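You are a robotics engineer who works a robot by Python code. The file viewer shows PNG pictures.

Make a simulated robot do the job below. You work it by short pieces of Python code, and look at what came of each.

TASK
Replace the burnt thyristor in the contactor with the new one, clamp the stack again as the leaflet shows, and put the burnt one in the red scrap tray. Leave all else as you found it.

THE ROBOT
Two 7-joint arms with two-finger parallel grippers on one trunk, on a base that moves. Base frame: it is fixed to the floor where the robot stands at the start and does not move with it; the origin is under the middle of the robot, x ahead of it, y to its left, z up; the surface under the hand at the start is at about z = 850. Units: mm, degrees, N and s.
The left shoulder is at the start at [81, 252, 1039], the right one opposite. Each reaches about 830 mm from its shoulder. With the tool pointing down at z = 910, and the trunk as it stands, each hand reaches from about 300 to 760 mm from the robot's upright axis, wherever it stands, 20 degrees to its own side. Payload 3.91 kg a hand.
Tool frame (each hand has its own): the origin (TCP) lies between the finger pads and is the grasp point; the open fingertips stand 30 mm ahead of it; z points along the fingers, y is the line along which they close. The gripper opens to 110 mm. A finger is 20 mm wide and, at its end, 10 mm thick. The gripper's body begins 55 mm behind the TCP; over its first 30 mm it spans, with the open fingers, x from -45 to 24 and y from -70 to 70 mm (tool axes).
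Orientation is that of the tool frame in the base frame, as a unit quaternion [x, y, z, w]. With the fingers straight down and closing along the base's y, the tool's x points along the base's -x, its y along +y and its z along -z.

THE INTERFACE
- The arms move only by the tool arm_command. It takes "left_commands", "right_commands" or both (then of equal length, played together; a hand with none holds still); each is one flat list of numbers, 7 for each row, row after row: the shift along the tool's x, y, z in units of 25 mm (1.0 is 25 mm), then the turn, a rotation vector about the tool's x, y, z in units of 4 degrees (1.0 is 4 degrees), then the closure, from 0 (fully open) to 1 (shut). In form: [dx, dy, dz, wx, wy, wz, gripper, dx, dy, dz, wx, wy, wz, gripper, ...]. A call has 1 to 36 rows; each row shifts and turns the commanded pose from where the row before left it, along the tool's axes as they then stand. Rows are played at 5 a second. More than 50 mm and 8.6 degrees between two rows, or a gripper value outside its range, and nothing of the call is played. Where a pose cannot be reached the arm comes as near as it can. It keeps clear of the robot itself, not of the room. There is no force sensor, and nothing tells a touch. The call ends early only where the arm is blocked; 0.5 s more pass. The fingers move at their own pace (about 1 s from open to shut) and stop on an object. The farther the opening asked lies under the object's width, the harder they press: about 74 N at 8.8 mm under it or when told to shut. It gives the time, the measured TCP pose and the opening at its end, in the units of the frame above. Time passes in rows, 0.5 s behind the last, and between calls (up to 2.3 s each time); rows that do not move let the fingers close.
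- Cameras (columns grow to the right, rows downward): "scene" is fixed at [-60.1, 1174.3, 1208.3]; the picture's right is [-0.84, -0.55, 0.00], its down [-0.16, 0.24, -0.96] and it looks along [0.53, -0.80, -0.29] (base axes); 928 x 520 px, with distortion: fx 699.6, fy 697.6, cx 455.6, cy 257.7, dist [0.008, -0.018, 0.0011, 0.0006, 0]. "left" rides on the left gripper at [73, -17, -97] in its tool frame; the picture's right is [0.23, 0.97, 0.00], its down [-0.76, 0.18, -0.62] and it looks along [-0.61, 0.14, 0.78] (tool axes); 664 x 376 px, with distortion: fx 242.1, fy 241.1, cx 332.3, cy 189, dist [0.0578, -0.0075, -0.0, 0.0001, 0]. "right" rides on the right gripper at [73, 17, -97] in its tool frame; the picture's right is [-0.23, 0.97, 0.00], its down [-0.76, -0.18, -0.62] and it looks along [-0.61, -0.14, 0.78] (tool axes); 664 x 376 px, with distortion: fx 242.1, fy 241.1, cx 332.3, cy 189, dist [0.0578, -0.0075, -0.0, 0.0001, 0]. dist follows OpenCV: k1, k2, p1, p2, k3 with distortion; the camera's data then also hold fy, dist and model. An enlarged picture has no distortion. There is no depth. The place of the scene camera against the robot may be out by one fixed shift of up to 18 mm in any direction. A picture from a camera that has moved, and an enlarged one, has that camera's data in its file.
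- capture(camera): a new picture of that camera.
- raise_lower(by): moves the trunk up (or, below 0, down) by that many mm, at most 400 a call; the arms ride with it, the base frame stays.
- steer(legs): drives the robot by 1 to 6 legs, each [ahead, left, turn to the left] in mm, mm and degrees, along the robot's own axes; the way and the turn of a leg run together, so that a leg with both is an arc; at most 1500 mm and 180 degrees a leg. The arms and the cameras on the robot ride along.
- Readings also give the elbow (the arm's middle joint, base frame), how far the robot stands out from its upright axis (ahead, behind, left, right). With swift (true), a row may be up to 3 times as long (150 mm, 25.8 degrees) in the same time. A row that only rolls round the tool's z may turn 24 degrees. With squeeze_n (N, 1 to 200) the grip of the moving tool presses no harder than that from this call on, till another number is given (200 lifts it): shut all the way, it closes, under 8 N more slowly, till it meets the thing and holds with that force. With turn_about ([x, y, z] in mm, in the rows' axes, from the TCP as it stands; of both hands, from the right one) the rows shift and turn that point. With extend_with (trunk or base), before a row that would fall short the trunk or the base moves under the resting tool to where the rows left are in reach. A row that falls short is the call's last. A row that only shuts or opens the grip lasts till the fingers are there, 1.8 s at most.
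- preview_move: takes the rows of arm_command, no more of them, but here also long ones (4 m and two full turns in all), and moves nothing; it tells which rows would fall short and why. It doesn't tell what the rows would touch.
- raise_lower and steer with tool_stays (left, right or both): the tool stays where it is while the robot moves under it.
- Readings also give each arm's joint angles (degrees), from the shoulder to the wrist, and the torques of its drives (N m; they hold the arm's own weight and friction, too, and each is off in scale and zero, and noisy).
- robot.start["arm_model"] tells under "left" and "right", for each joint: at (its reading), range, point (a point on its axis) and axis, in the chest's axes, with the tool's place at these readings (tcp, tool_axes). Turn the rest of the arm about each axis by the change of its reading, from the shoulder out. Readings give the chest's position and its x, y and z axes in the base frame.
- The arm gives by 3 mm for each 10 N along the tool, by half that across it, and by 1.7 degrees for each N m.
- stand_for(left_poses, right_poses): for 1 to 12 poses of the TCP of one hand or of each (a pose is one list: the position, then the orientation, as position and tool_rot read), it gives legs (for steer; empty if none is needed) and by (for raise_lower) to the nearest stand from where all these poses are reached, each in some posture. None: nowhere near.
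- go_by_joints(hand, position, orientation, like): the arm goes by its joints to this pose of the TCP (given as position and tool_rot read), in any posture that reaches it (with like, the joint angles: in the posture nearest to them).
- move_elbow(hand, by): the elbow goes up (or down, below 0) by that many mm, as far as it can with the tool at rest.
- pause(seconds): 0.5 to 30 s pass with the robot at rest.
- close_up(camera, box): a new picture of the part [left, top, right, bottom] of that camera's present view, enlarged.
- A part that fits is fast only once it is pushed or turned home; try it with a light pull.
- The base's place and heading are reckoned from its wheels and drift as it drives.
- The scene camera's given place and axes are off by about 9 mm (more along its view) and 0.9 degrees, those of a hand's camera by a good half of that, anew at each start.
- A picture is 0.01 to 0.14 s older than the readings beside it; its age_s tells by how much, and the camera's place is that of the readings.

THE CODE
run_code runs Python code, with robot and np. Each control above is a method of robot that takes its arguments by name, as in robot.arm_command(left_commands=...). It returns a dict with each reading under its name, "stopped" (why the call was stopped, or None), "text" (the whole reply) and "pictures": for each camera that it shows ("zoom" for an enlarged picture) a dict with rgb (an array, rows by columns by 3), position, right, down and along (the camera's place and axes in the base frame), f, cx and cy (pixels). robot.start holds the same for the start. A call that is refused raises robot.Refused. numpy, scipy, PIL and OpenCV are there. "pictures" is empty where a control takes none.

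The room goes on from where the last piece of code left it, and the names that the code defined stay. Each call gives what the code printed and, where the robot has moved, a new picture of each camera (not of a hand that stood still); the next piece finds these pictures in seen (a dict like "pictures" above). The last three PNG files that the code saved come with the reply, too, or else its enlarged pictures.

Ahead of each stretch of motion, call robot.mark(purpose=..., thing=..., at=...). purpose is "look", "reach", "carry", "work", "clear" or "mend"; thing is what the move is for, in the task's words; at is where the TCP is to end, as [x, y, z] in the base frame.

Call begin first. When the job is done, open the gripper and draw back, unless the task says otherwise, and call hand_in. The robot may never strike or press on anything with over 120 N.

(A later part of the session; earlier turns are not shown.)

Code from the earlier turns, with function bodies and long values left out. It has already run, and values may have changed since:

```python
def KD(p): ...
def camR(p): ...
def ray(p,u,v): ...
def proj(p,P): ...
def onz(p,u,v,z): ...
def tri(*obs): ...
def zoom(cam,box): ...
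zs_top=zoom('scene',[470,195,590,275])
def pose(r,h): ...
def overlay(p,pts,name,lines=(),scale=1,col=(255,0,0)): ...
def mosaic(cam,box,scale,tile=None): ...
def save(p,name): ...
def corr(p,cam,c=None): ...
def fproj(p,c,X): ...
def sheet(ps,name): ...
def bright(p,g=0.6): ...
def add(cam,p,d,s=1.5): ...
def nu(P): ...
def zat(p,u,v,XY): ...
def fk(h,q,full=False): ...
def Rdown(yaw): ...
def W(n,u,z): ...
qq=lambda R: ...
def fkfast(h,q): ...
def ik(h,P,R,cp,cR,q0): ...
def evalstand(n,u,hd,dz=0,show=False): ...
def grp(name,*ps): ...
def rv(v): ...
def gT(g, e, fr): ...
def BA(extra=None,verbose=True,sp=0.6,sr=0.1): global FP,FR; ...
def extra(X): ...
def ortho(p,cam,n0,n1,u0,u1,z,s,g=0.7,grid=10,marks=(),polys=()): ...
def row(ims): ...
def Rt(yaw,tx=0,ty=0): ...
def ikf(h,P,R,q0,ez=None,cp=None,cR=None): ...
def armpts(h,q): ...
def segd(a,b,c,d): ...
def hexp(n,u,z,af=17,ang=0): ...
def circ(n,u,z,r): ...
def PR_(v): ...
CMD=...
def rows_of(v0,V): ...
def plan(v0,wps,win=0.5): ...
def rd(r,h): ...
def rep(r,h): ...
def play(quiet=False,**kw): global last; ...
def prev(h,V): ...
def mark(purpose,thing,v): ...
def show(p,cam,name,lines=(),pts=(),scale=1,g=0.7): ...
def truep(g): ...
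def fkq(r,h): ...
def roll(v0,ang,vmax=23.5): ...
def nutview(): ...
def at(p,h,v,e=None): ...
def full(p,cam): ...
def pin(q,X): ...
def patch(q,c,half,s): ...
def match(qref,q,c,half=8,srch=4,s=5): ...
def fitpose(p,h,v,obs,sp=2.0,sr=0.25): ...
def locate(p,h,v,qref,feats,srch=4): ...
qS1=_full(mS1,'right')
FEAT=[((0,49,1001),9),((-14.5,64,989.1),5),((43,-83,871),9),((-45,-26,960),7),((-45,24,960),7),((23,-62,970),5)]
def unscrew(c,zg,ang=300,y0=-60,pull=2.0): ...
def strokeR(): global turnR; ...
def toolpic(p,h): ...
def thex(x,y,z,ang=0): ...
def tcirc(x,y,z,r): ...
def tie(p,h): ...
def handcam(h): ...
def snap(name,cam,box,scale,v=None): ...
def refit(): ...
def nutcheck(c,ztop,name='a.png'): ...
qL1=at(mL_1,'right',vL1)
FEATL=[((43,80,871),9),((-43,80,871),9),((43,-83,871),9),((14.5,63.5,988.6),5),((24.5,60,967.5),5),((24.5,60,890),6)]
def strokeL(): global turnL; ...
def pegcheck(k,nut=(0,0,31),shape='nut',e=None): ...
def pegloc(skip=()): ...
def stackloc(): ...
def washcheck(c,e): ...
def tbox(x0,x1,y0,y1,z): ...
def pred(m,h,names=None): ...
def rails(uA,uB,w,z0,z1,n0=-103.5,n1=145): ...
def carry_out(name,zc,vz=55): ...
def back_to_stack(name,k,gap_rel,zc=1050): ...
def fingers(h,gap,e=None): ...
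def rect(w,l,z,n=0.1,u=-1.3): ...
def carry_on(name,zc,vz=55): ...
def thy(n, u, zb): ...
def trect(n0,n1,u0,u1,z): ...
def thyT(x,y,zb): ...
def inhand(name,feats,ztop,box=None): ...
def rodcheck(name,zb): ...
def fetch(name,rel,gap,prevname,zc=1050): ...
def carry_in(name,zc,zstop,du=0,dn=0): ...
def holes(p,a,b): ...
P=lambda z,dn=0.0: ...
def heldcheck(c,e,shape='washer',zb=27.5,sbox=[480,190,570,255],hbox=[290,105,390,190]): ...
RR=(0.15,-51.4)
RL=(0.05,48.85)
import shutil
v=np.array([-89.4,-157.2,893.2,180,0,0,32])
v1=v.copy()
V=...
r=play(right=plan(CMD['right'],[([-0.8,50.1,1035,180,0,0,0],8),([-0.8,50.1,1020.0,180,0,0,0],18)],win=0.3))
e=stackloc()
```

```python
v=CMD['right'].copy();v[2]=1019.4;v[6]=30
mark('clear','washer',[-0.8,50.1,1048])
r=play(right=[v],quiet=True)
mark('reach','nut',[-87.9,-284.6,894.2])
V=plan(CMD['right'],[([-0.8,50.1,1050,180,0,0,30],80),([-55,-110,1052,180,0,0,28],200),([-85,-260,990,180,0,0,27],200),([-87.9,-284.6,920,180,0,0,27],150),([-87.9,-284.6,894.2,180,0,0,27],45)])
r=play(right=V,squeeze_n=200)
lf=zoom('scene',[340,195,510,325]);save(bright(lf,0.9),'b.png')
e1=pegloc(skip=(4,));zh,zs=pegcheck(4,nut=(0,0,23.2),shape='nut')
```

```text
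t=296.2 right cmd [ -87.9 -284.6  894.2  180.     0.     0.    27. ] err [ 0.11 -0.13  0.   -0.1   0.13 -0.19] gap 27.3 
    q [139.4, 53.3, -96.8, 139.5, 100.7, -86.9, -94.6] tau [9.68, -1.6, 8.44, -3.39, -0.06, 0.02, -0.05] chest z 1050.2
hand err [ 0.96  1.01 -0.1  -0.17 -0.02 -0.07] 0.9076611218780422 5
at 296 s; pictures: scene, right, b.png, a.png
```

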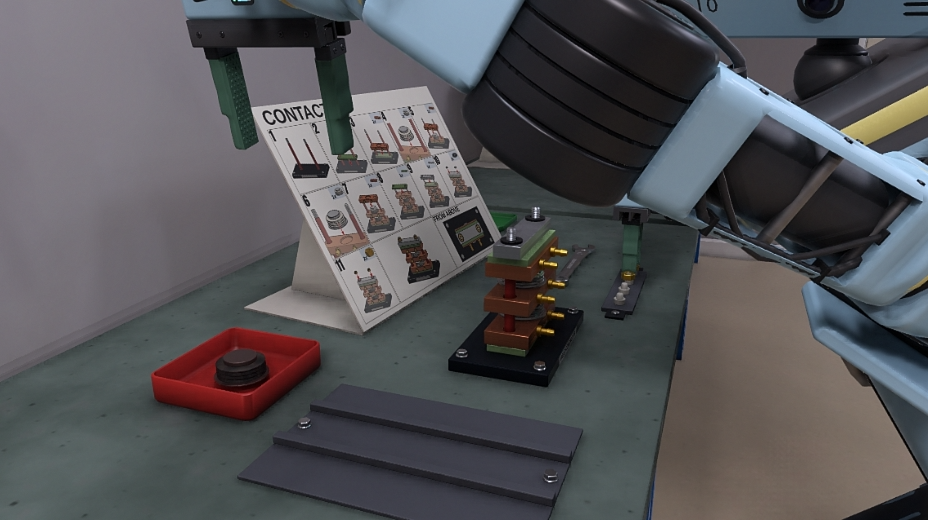

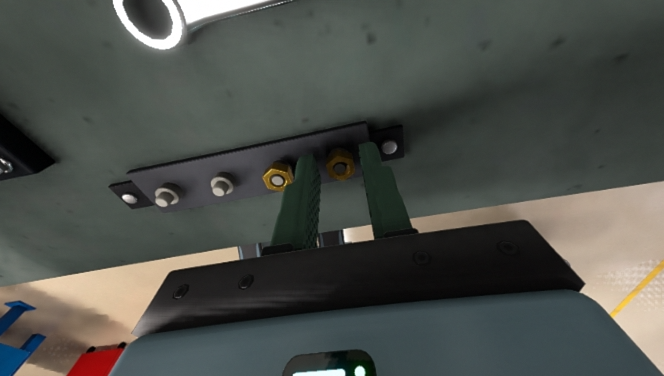

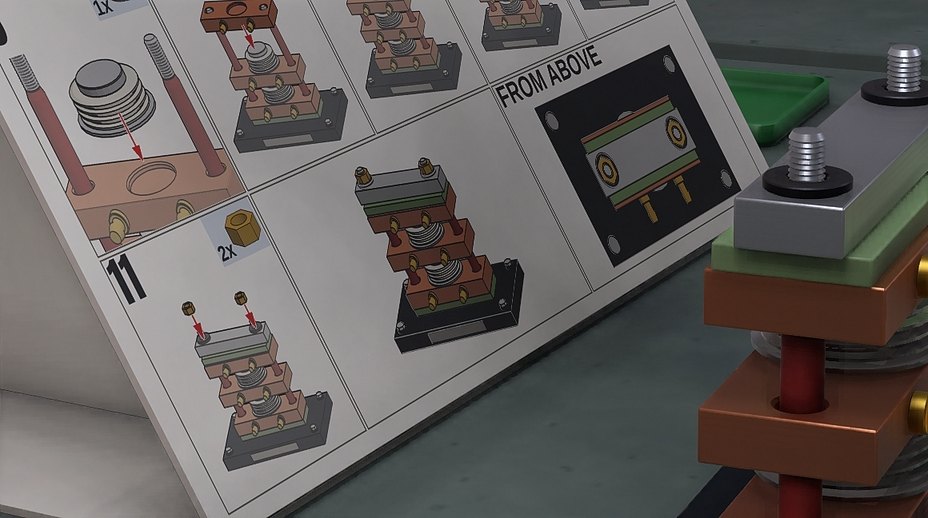

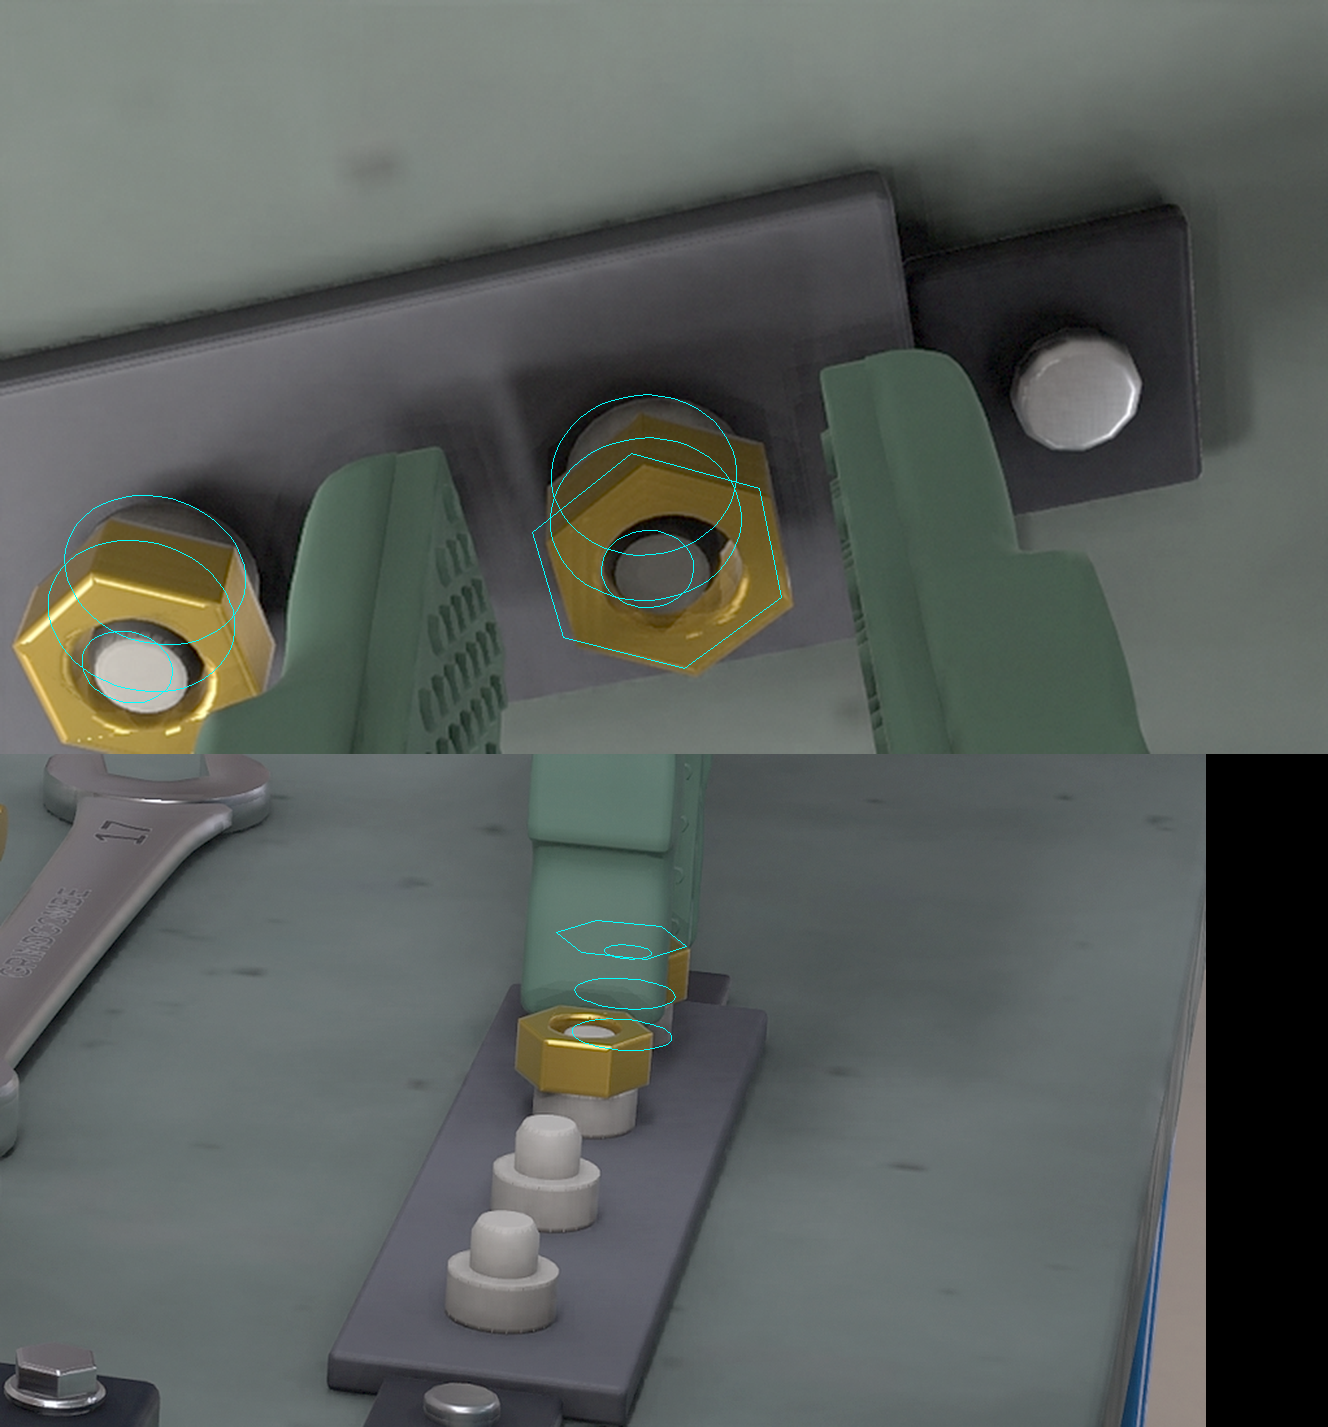

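```python
v=np.array([-88.3,-285.4,894.2,180,0,0,27]);v1=v.copy();v1[6]=0
r=play(right=[v,v1],squeeze_n=200)
if 14<r['right_finger_gap']<18:
    mark('carry','nut',[0.5,-50.4,1030])
    V=plan(CMD['right'],[([-88.3,-285.4,914,180,0,0,0],50),([-80,-255,1000,202,0,0,0],170,38),([-45,-140,1054,226,0,0,0],170,38),([0.5,-50.4,1052,240,0,0,0],150,38),([0.5,-50.4,1037.5,240,0,0,0],35)])
    r=play(right=V)
    m=mosaic('right',[130,0,460,210],3);e,mx,n=locate(m,'right',CMD['right'],qS1,FEAT,5);print(e,mx,n,'true',CMD['right'][:3]+e[:3])
    heldcheck(RR,e,shape='nut',zb=23.2)
```

```text
t=296.8 right cmd [ -88.3 -285.4  894.2  180.     0.     0.     0. ] err [ 0.49  0.57  0.9   0.01  0.11 -0.08] gap 16.0 
    q [139.4, 53.6, -96.8, 139.7, 100.7, -86.9, -94.7] tau [9.48, -1.95, 8.35, -3.79, -0.05, -0.33, -0.11] chest z 1050.2
t=300.7 right cmd [   0.5  -50.4 1037.5  240.     0.     0.     0. ] err [ 0.81  0.71 -1.1  -0.21 -0.09 -0.07] gap 16.0 
    q [145.8, 7.0, -83.6, 90.0, 112.2, -98.9, -154.0] tau [14.39, 1.0, 10.08, -5.02, 0.03, -0.12, -0.03] chest z 1050.6
[-0.19 -1.78 -1.49  0.06 -0.24 -0.34] 2.8756709920818055 5 true [   0.31  -52.18 1036.01]
at 301 s; pictures: scene, right, a.png
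```

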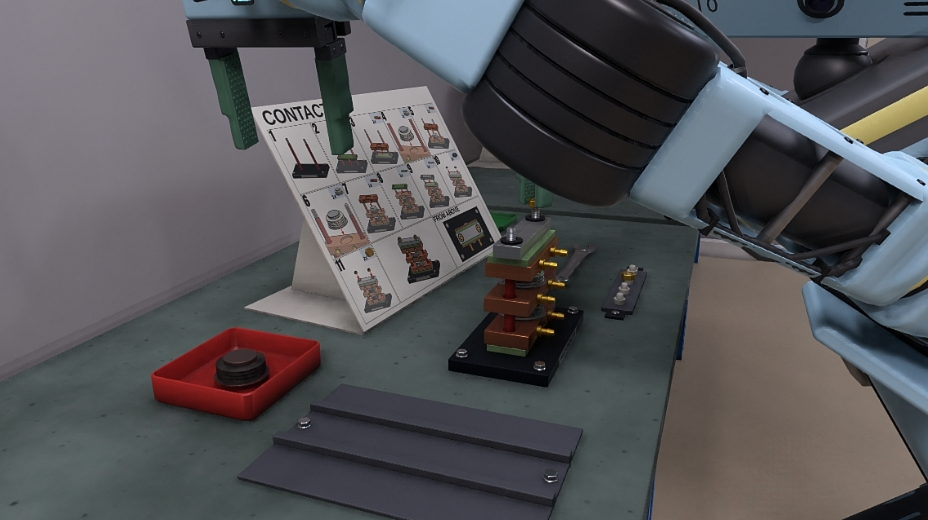

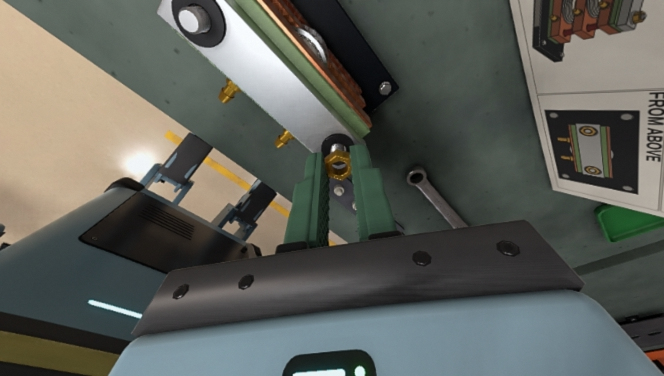

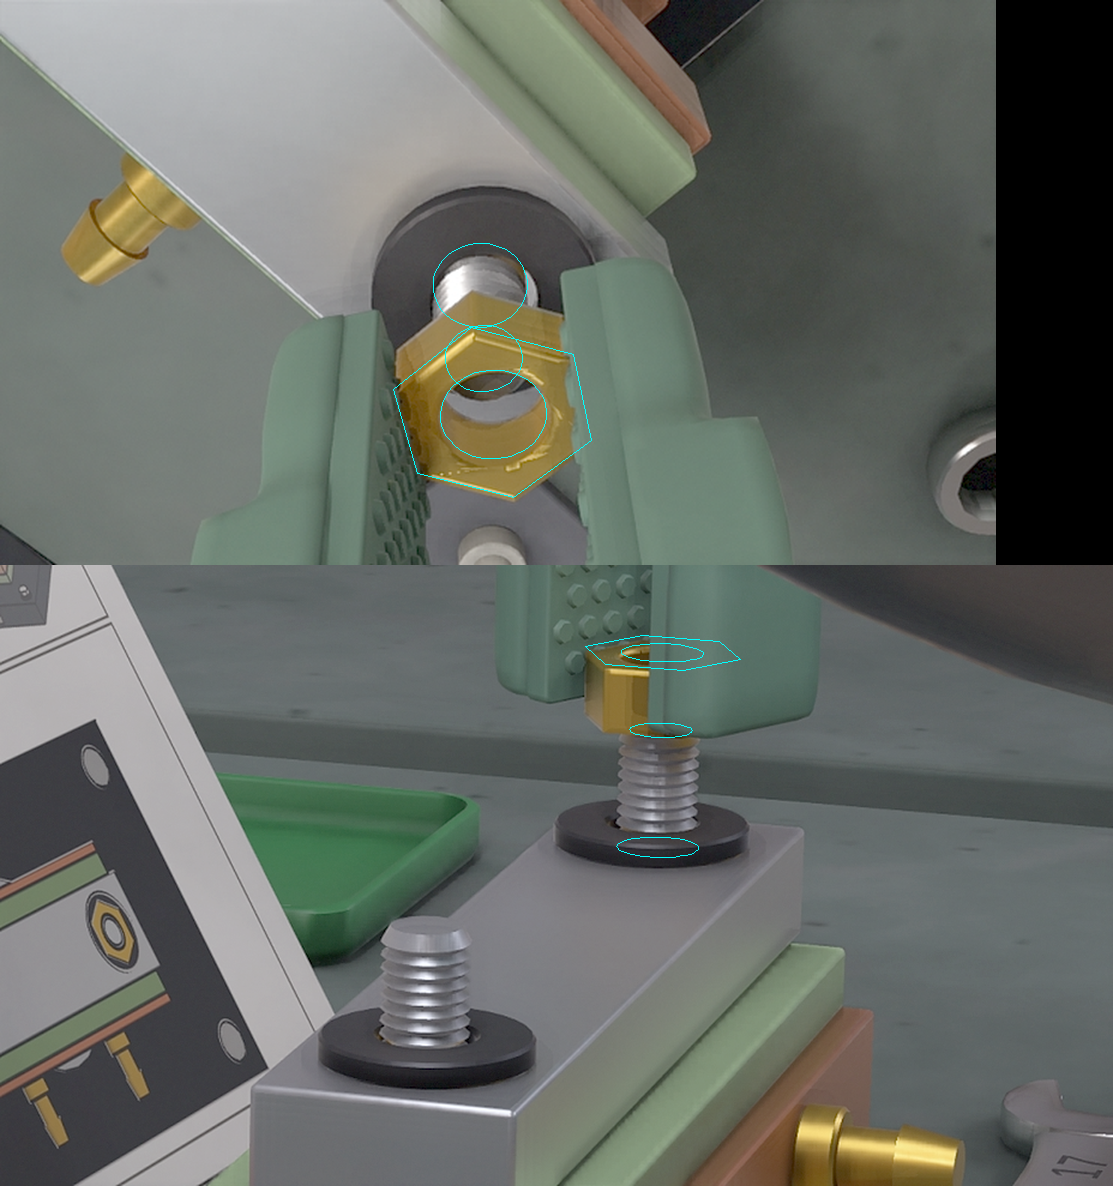

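```python
r=play(right=plan(CMD['right'],[([0.35,-49.7,1036.8,240,0,0,0],6),([0.35,-49.7,1028.0,240,0,0,0],10)],win=0.3))
def locR():
    m=mosaic('right',[130,0,460,210],3);e,mx,n=locate(m,'right',CMD['right'],qS1,FEAT,5);print(e,round(mx,1),n,'true',CMD['right'][:3]+e[:3]);return e
e=locR();heldcheck(RR,e,shape='nut',zb=23.2)
```

```text
t=302.3 right cmd [   0.35  -49.7  1028.    240.      0.      0.      0.  ] err [-0.4  -0.61  2.2  -0.06 -0.15 -0.07] gap 16.0 
    q [145.0, 7.1, -83.8, 90.7, 111.5, -98.2, -153.6] tau [11.76, 0.41, 8.14, -4.49, -0.02, -0.19, -0.12] chest z 1050.6
[-0.27 -1.31  1.12  0.13 -0.31 -0.23] 3.3 5 true [   0.08  -51.01 1029.12]
at 302 s; pictures: scene, right, a.png
```

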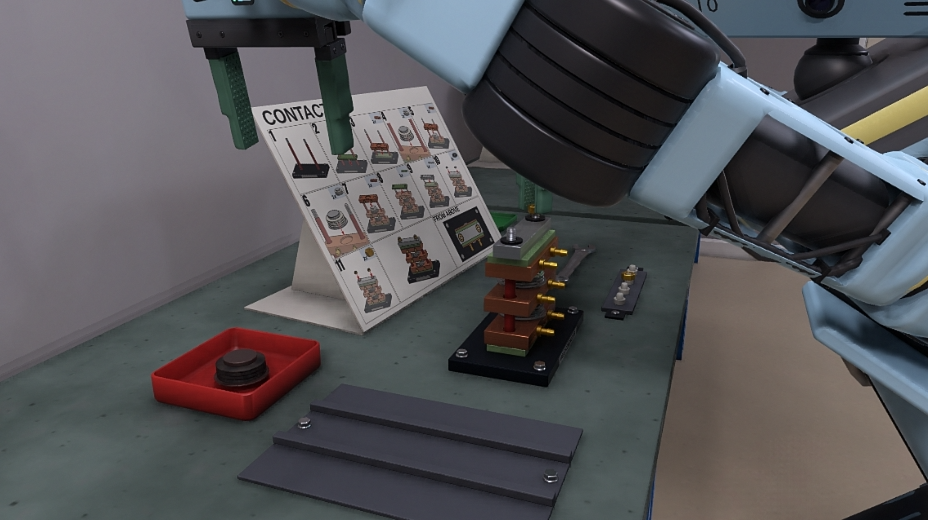

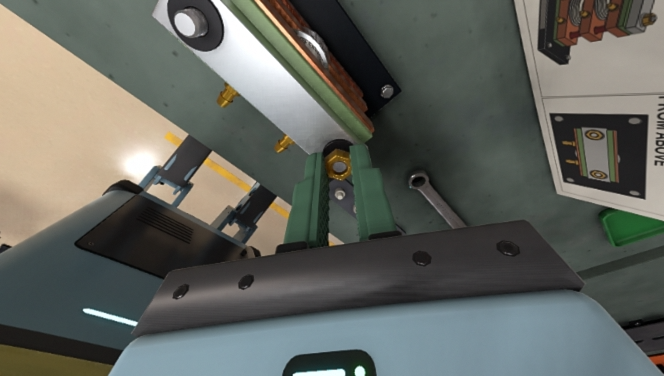

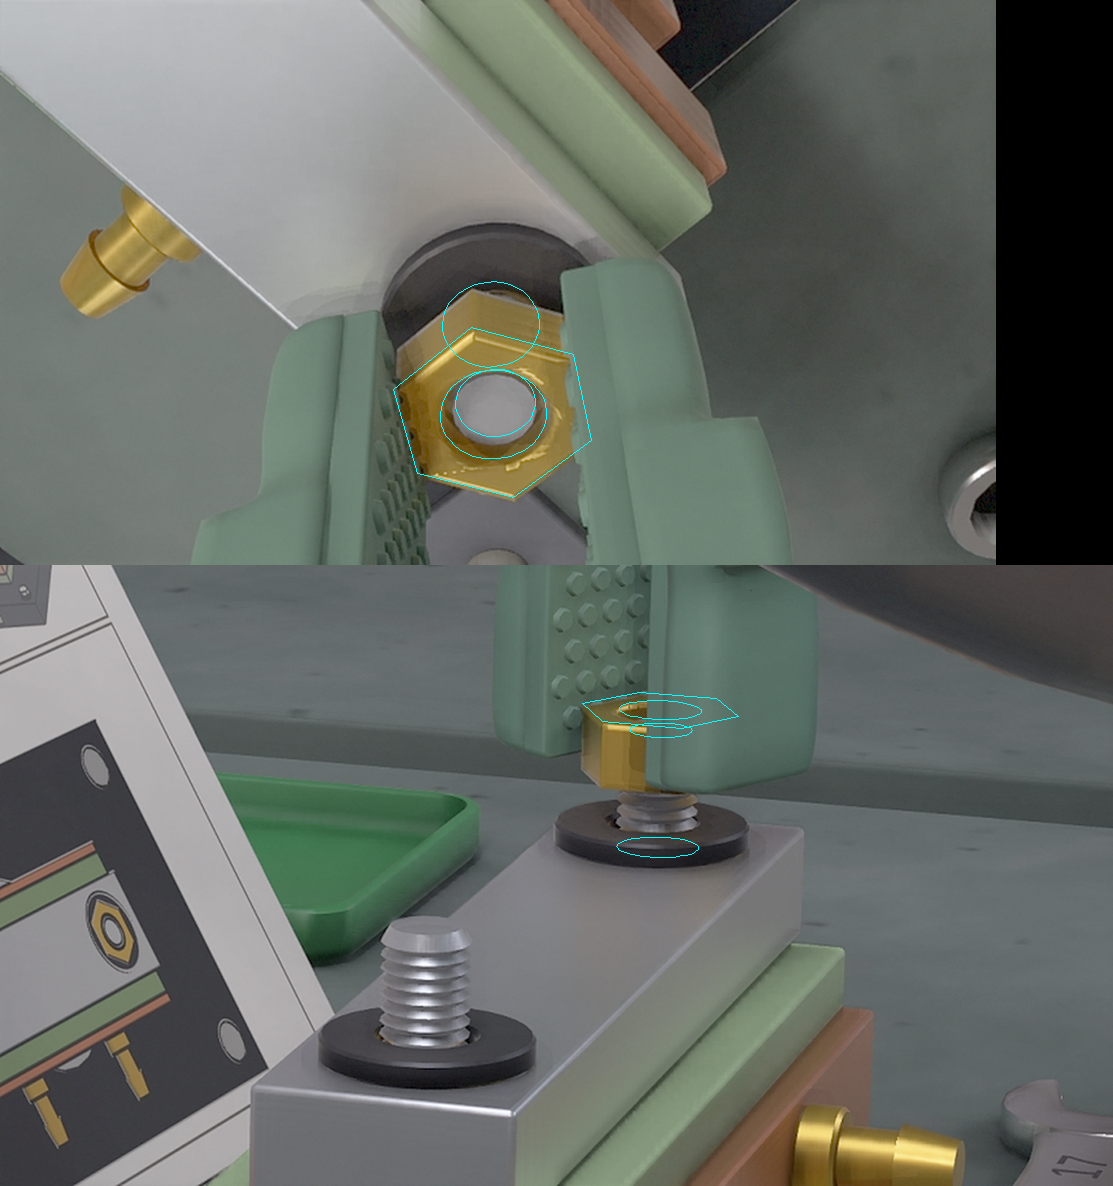

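```python
mark('work','nut',[0.35,-49.9,1028])
r=play(right=roll(CMD['right'],-300))
def sview(c,zt,name='a.png',ang=0,sbox=None):
    sbox=sbox or ([505,195,565,235] if c[1]<0 else [481,215,541,255])
    zs=zoom('scene',sbox);zh=zoom('right',[295,115,385,190])
    L=[hexp(*c,zt),hexp(*c,zt-8.3),circ(*c,1003.3,3.8)]
    q=toolpic(zh,'right')
    sheet([overlay(bright(q,0.6),[],None,lines=[thex(0,0,23.2)],scale=1.3),overlay(bright(full(zs,'scene')),[],None,lines=L,scale=1.0)],name);return zs,zh
zs,zh=sview(RR,1004.45)
```

```text
t=305.6 right cmd [   0.35  -49.7  1028.    -60.      0.      0.      0.  ] err [-0.83  0.71  1.   -0.09  0.07 -0.15] gap 16.0 
    q [159.0, 6.5, -100.1, 90.7, 125.2, -85.3, 139.5] tau [11.77, 2.62, 8.27, -6.22, -0.2, 0.21, -0.15] chest z 1049.6
at 306 s; pictures: scene, right, a.png
```

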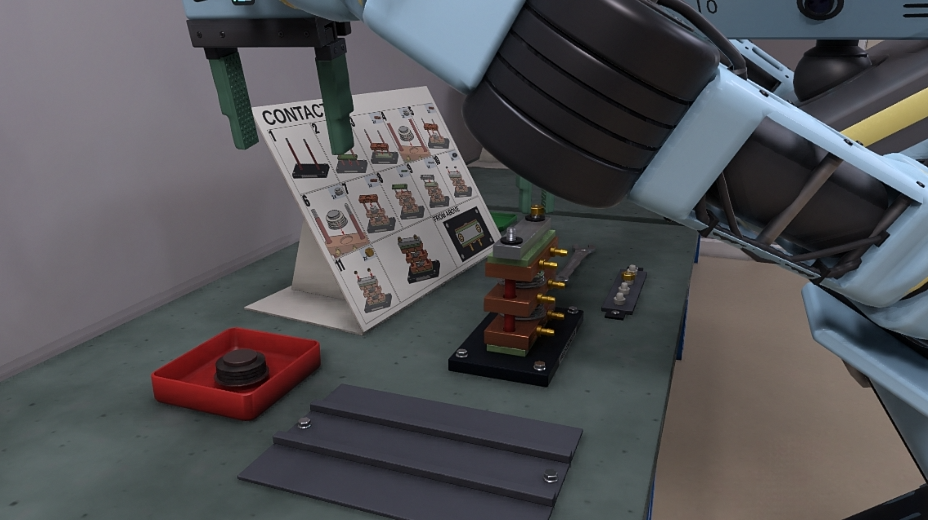

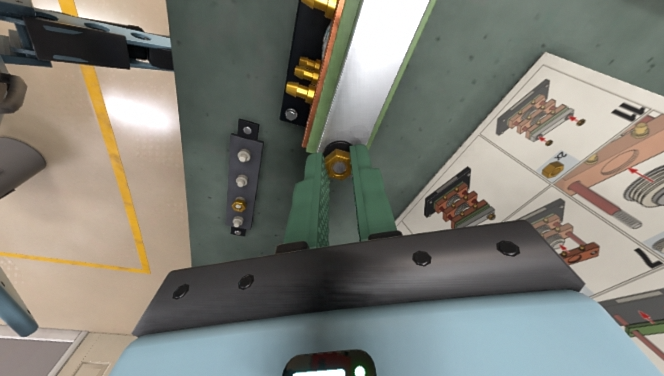

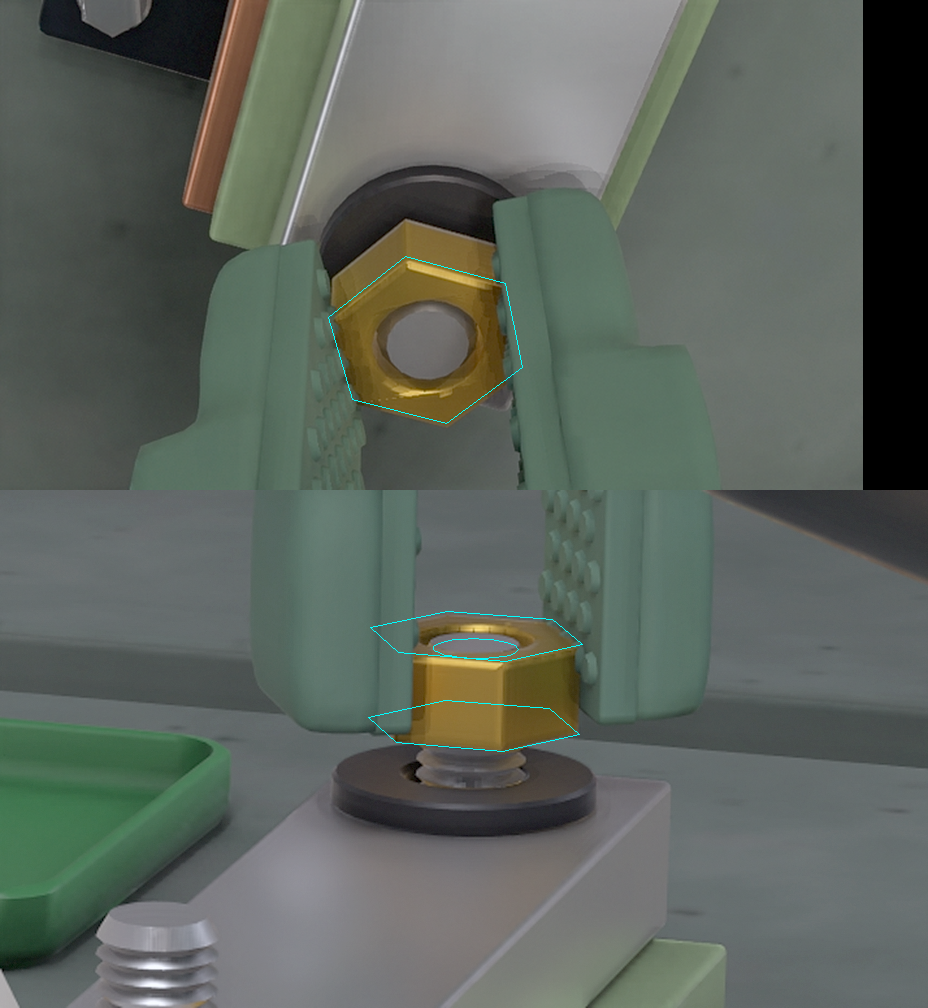

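```python
cR2=(0.35,-49.9)
def screw(c,zg,ang=-300,y0=240,push=1.0):
    v=CMD['right'].copy();v[6]=26;V=[v.copy()]
    v=v.copy();v[:2]=c;v[2]=zg
    if np.abs(v-V[-1]).max()>0.25:V.append(v.copy())
    else:v=V[-1].copy()
    V+=list(roll(v,y0-v[3]));v=V[-1].copy();v[6]=0;V.append(v.copy())
    if push:v[2]-=push;V.append(v.copy())
    if ang:V+=list(roll(v,ang))
    return np.array(V)
mark('work','nut',[*cR2,1024])
top=1004.45
for k in range(3):
    V=screw(cR2 if k else CMD['right'][:2],CMD['right'][2],push=1.25);print(len(V))
    r=play(right=V);top-=1.25
    if not 15<r['right_finger_gap']<17:print('gap!');break
zs,zh=sview(RR,top)
```

```text
31
t=313.2 right cmd [   0.35  -49.7  1026.75  -60.      0.      0.      0.  ] err [ 0.09 -1.64  0.45 -0.07 -0.09 -0.51] gap 16.0 
    q [160.3, 6.5, -102.3, 91.2, 126.7, -83.3, 138.8] tau [13.03, 2.36, 8.44, -7.38, -0.04, 0.35, -0.06] chest z 1050.6
31
t=320.7 right cmd [   0.35  -49.7  1025.5   -60.      0.      0.      0.  ] err [-1.13 -0.66  0.    0.07  0.09 -0.05] gap 16.0 
    q [158.5, 6.8, -100.3, 91.3, 124.9, -84.7, 139.5] tau [13.75, 3.47, 8.69, -7.43, -0.51, 0.13, -0.16] chest z 1049.9
31
t=327.9 right cmd [   0.35  -49.7  1024.25  -60.      0.      0.      0.  ] err [-1.13 -0.66 -1.55  0.14  0.19 -0.26] gap 16.0 
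    q [160.4, 6.5, -102.5, 91.3, 126.9, -83.0, 138.5] tau [13.02, 2.98, 9.01, -7.71, -0.12, 0.36, -0.02] chest z 1049.7
at 328 s; pictures: scene, right, a.png
```

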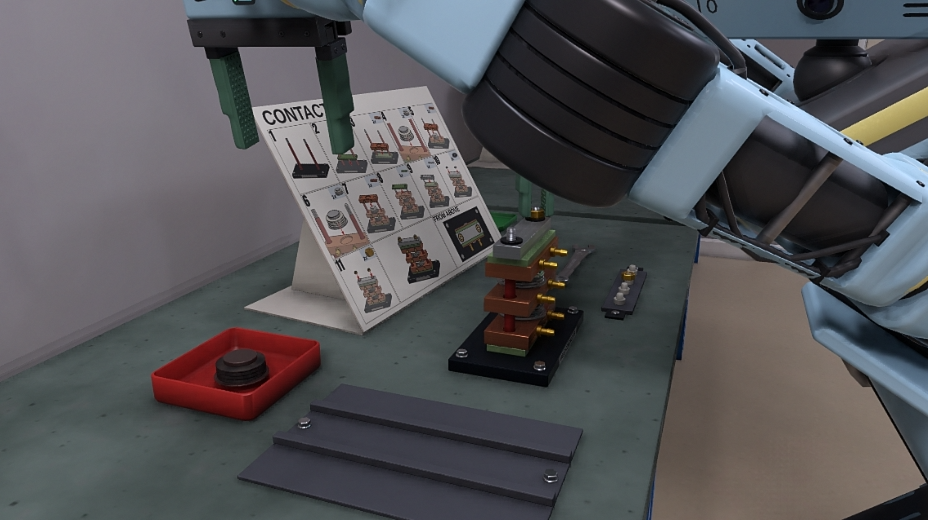

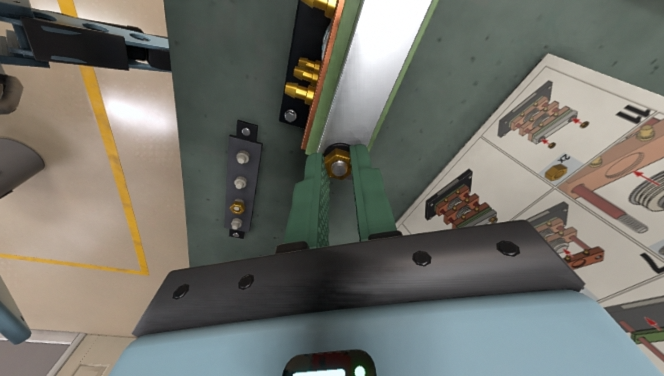

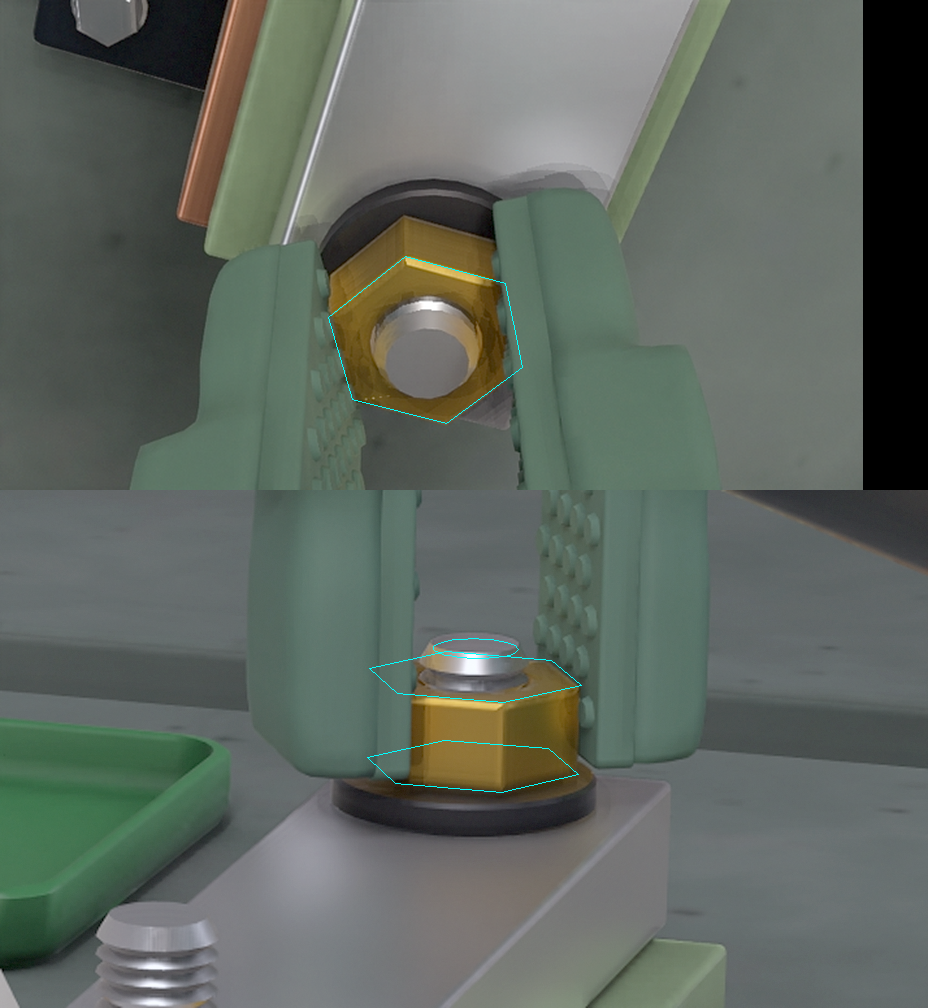

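```python
V=screw(CMD['right'][:2],CMD['right'][2],ang=-180,push=0.8)
r=play(right=V);top-=0.75
zs,zh=sview(RR,top)
zz=zoom('scene',[470,195,590,275])
sheet([bright(zs_top)['rgb'] if isinstance(bright(zs_top),dict) else bright(zs_top),bright(zz)['rgb']],'b.png')
```

```text
t=334.4 right cmd [   0.35  -49.7  1023.45   60.      0.      0.      0.  ] err [-0.94 -2.64 -0.65 -0.14  0.31 -0.07] gap 16.0 
    q [154.5, 7.4, -95.8, 91.4, 120.8, -88.4, 22.0] tau [14.57, 0.99, 10.37, -7.64, -0.47, 1.22, -0.03] chest z 1049.8
Traceback (most recent call last):
  File "code108", line 5, in <module>
    sheet([bright(zs_top)['rgb'] if isinstance(bright(zs_top),dict) else bright(zs_top),bright(zz)['rgb']],'b.png')
    ~~~~~^^^^^^^^^^^^^^^^^^^^^^^^^^^^^^^^^^^^^^^^^^^^^^^^^^^^^^^^^^^^^^^^^^^^^^^^^^^^^^^^^^^^^^^^^^^^^^^^^^^^^^^^^^
  File "code9", line 17, in sheet
    W=max(i.width for i in ims);H=sum(i.height for i in ims)
  File "code9", line 17, in <genexpr>
    W=max(i.width for i in ims);H=sum(i.height for i in ims)
          ^^^^^^^
AttributeError: 'numpy.ndarray' object has no attribute 'width'
at 334 s; pictures: scene, right, a.png
```

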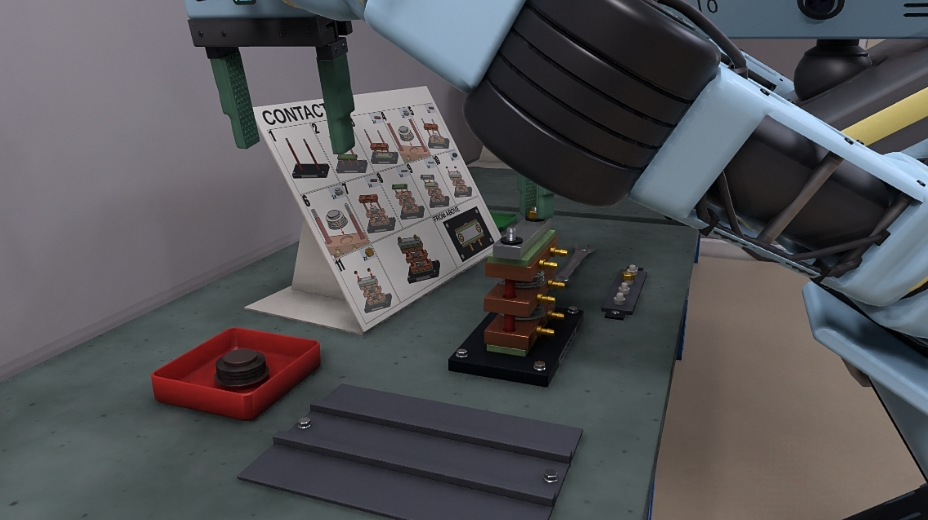

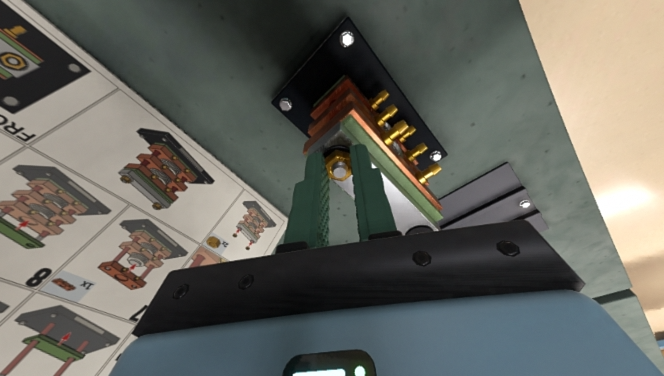

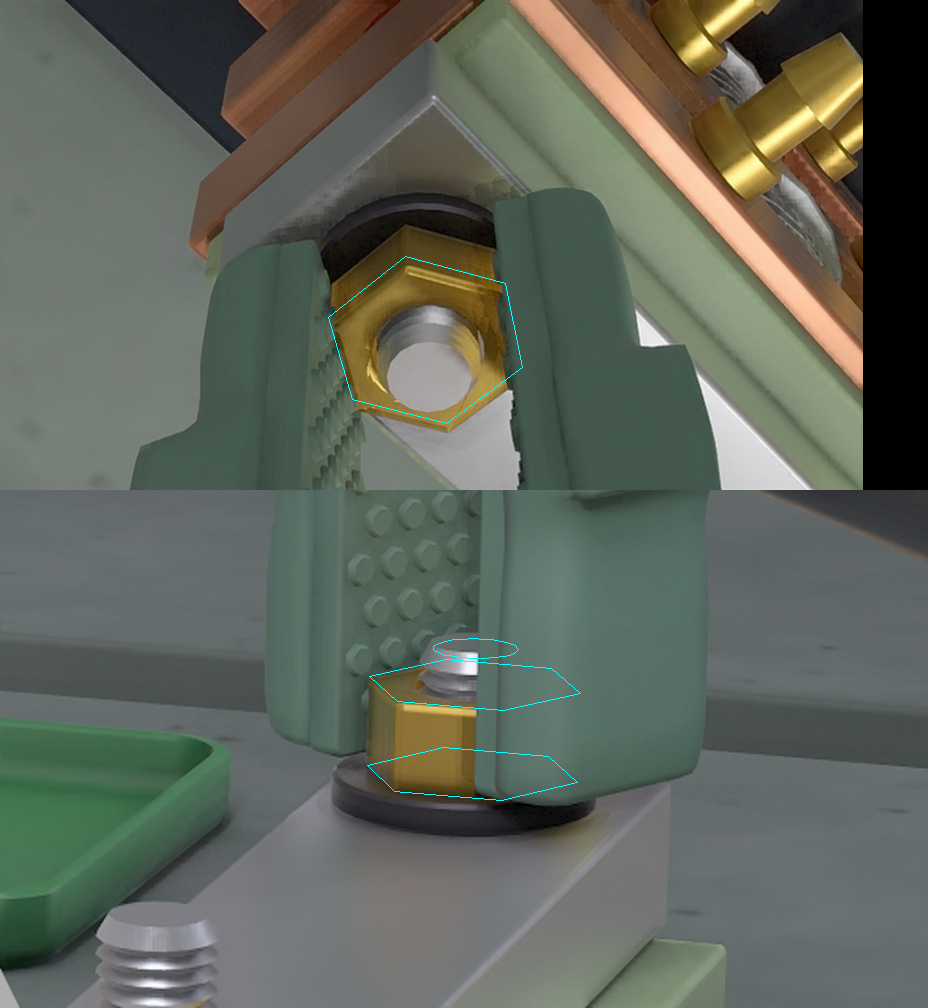

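```python
v=CMD['right'].copy();v[6]=27
mark('clear','nut',[0.35,-49.7,1048])
r=play(right=[v],quiet=True)
mark('reach','nut',[-88.6,-242.6,894.2])
V=plan(CMD['right'],[([0.35,-49.7,1048,72,0,0,27],70,40),([-48,-140,1048,112,0,0,27],170,40),([-84,-232,985,152,0,0,27],170,40),([-88.6,-242.6,918,180,0,0,27],150,40),([-88.6,-242.6,894.2,180,0,0,27],45)])
r=play(right=V)
e1=pegloc(skip=(3,));zh,zs=pegcheck(3,nut=(0,0,23.2),shape='nut')
zz=zoom('scene',[470,195,590,275])
from PIL import Image
sheet([Image.fromarray(bright(zs_top)['rgb']),Image.fromarray(bright(zz)['rgb'])],'b.png')
```

```text
t=339.5 right cmd [ -88.6 -242.6  894.2  180.     0.     0.    27. ] err [ 1.05 -1.46 -1.6   0.1  -0.13 -0.19] gap 26.8 
    q [128.7, 44.6, -84.6, 137.7, 99.0, -93.3, -86.3] tau [10.67, -1.5, 8.69, -2.96, -0.11, -0.02, -0.01] chest z 1047.5
hand err [ 0.42  0.25 -0.93 -0.14  0.05 -0.01] 2.0531038774551984 6
at 340 s; pictures: scene, right, a.png, b.png
```

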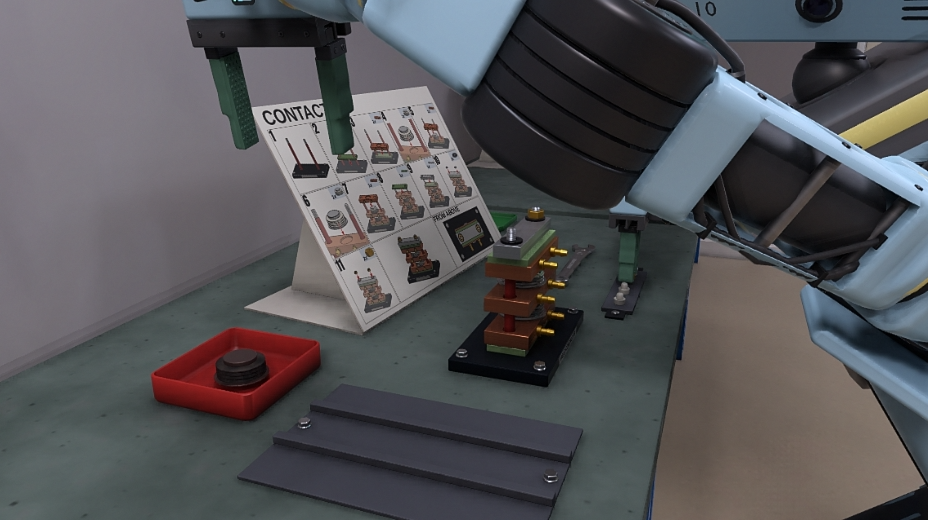

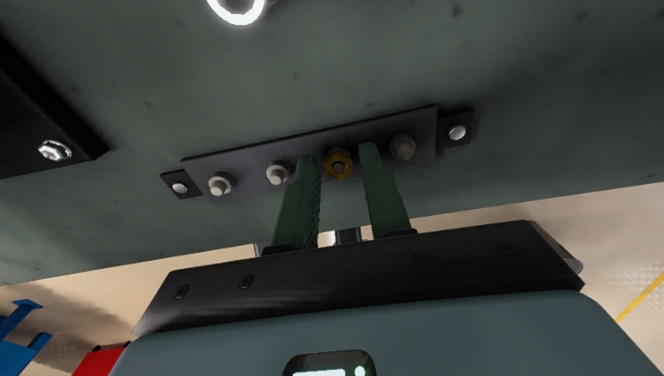

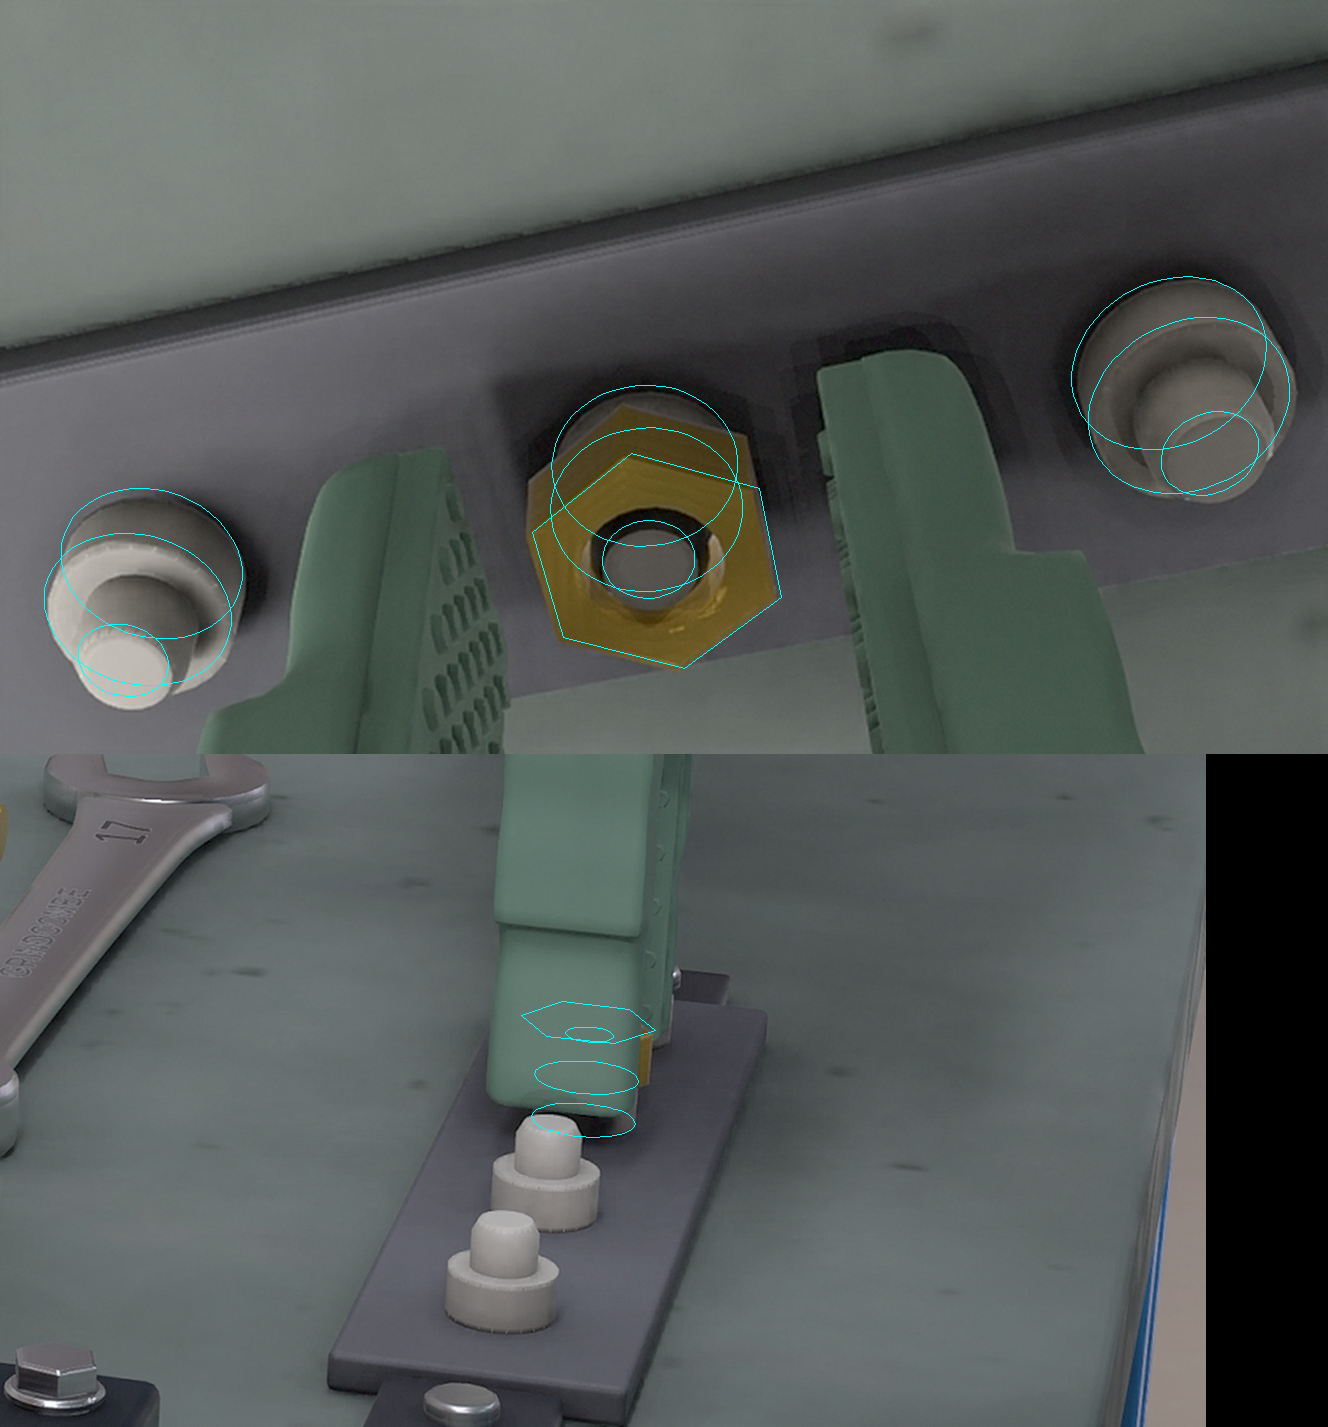

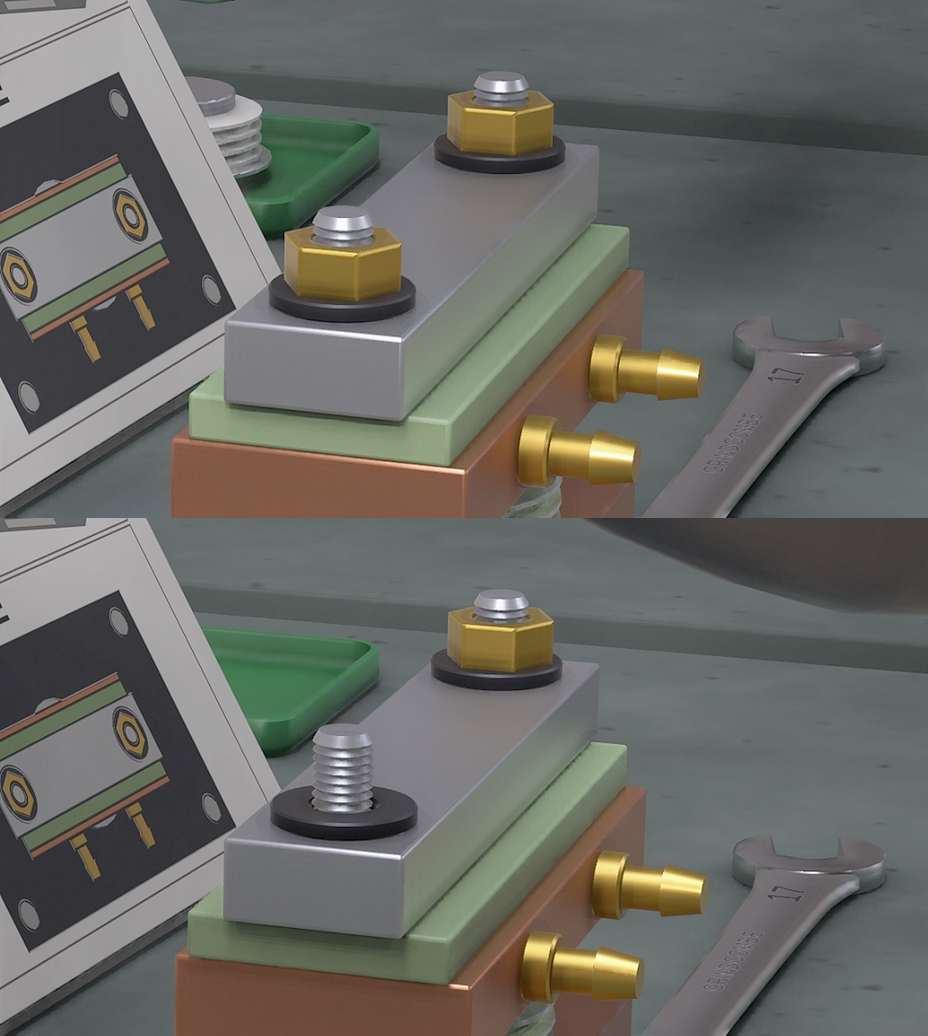

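```python
v=np.array([-88.6,-242.3,894.6,180,0,0,27]);v1=v.copy();v1[6]=0
r=play(right=[v,v1],squeeze_n=200)
def locL():
    m=mosaic('right',[130,0,560,230],3);e,mx,n=locate(m,'right',CMD['right'],qL1,FEATL,5);print(e,round(mx,1),n,'true',CMD['right'][:3]+e[:3]);return e
if 14<r['right_finger_gap']<18:
    mark('carry','nut',[-0.2,49.8,1028])
    V=plan(CMD['right'],[([-88.6,-242.3,914,180,0,0,0],50),([-82,-220,1000,198,0,0,0],170,38),([-55,-125,1056,216,0,0,0],170,38),([-0.2,49.8,1054,240,0,0,0],170,38),([-0.2,49.8,1037.5,240,0,0,0],35)])
    r=play(right=V)
    e=locL();heldcheck(RL,e,shape='nut',zb=23.2,sbox=[465,200,555,265])
```

```text
t=340.2 right cmd [ -88.6 -242.3  894.6  180.     0.     0.     0. ] err [ 1.05 -1.76 -2.    0.1  -0.13 -0.19] gap 15.9 
    q [128.7, 44.6, -84.6, 137.7, 99.0, -93.3, -86.3] tau [10.57, -1.21, 8.8, -3.34, -0.02, -0.06, -0.07] chest z 1047.5
t=345.4 right cmd [  -0.2   49.8 1037.5  240.     0.     0.     0. ] err [ 0.96 -0.21  0.   -0.3   0.12 -0.23] gap 15.9 
    q [152.2, -10.6, -91.3, 69.9, 118.7, -93.8, -158.8] tau [13.28, 4.8, 9.0, -5.26, -0.16, 0.05, -0.02] chest z 1051.6
[-0.24 -0.76 -1.61 -0.39  0.1  -0.33] 3.6 6 true [  -0.44   49.04 1035.89]
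at 345 s; pictures: scene, right, a.png
```

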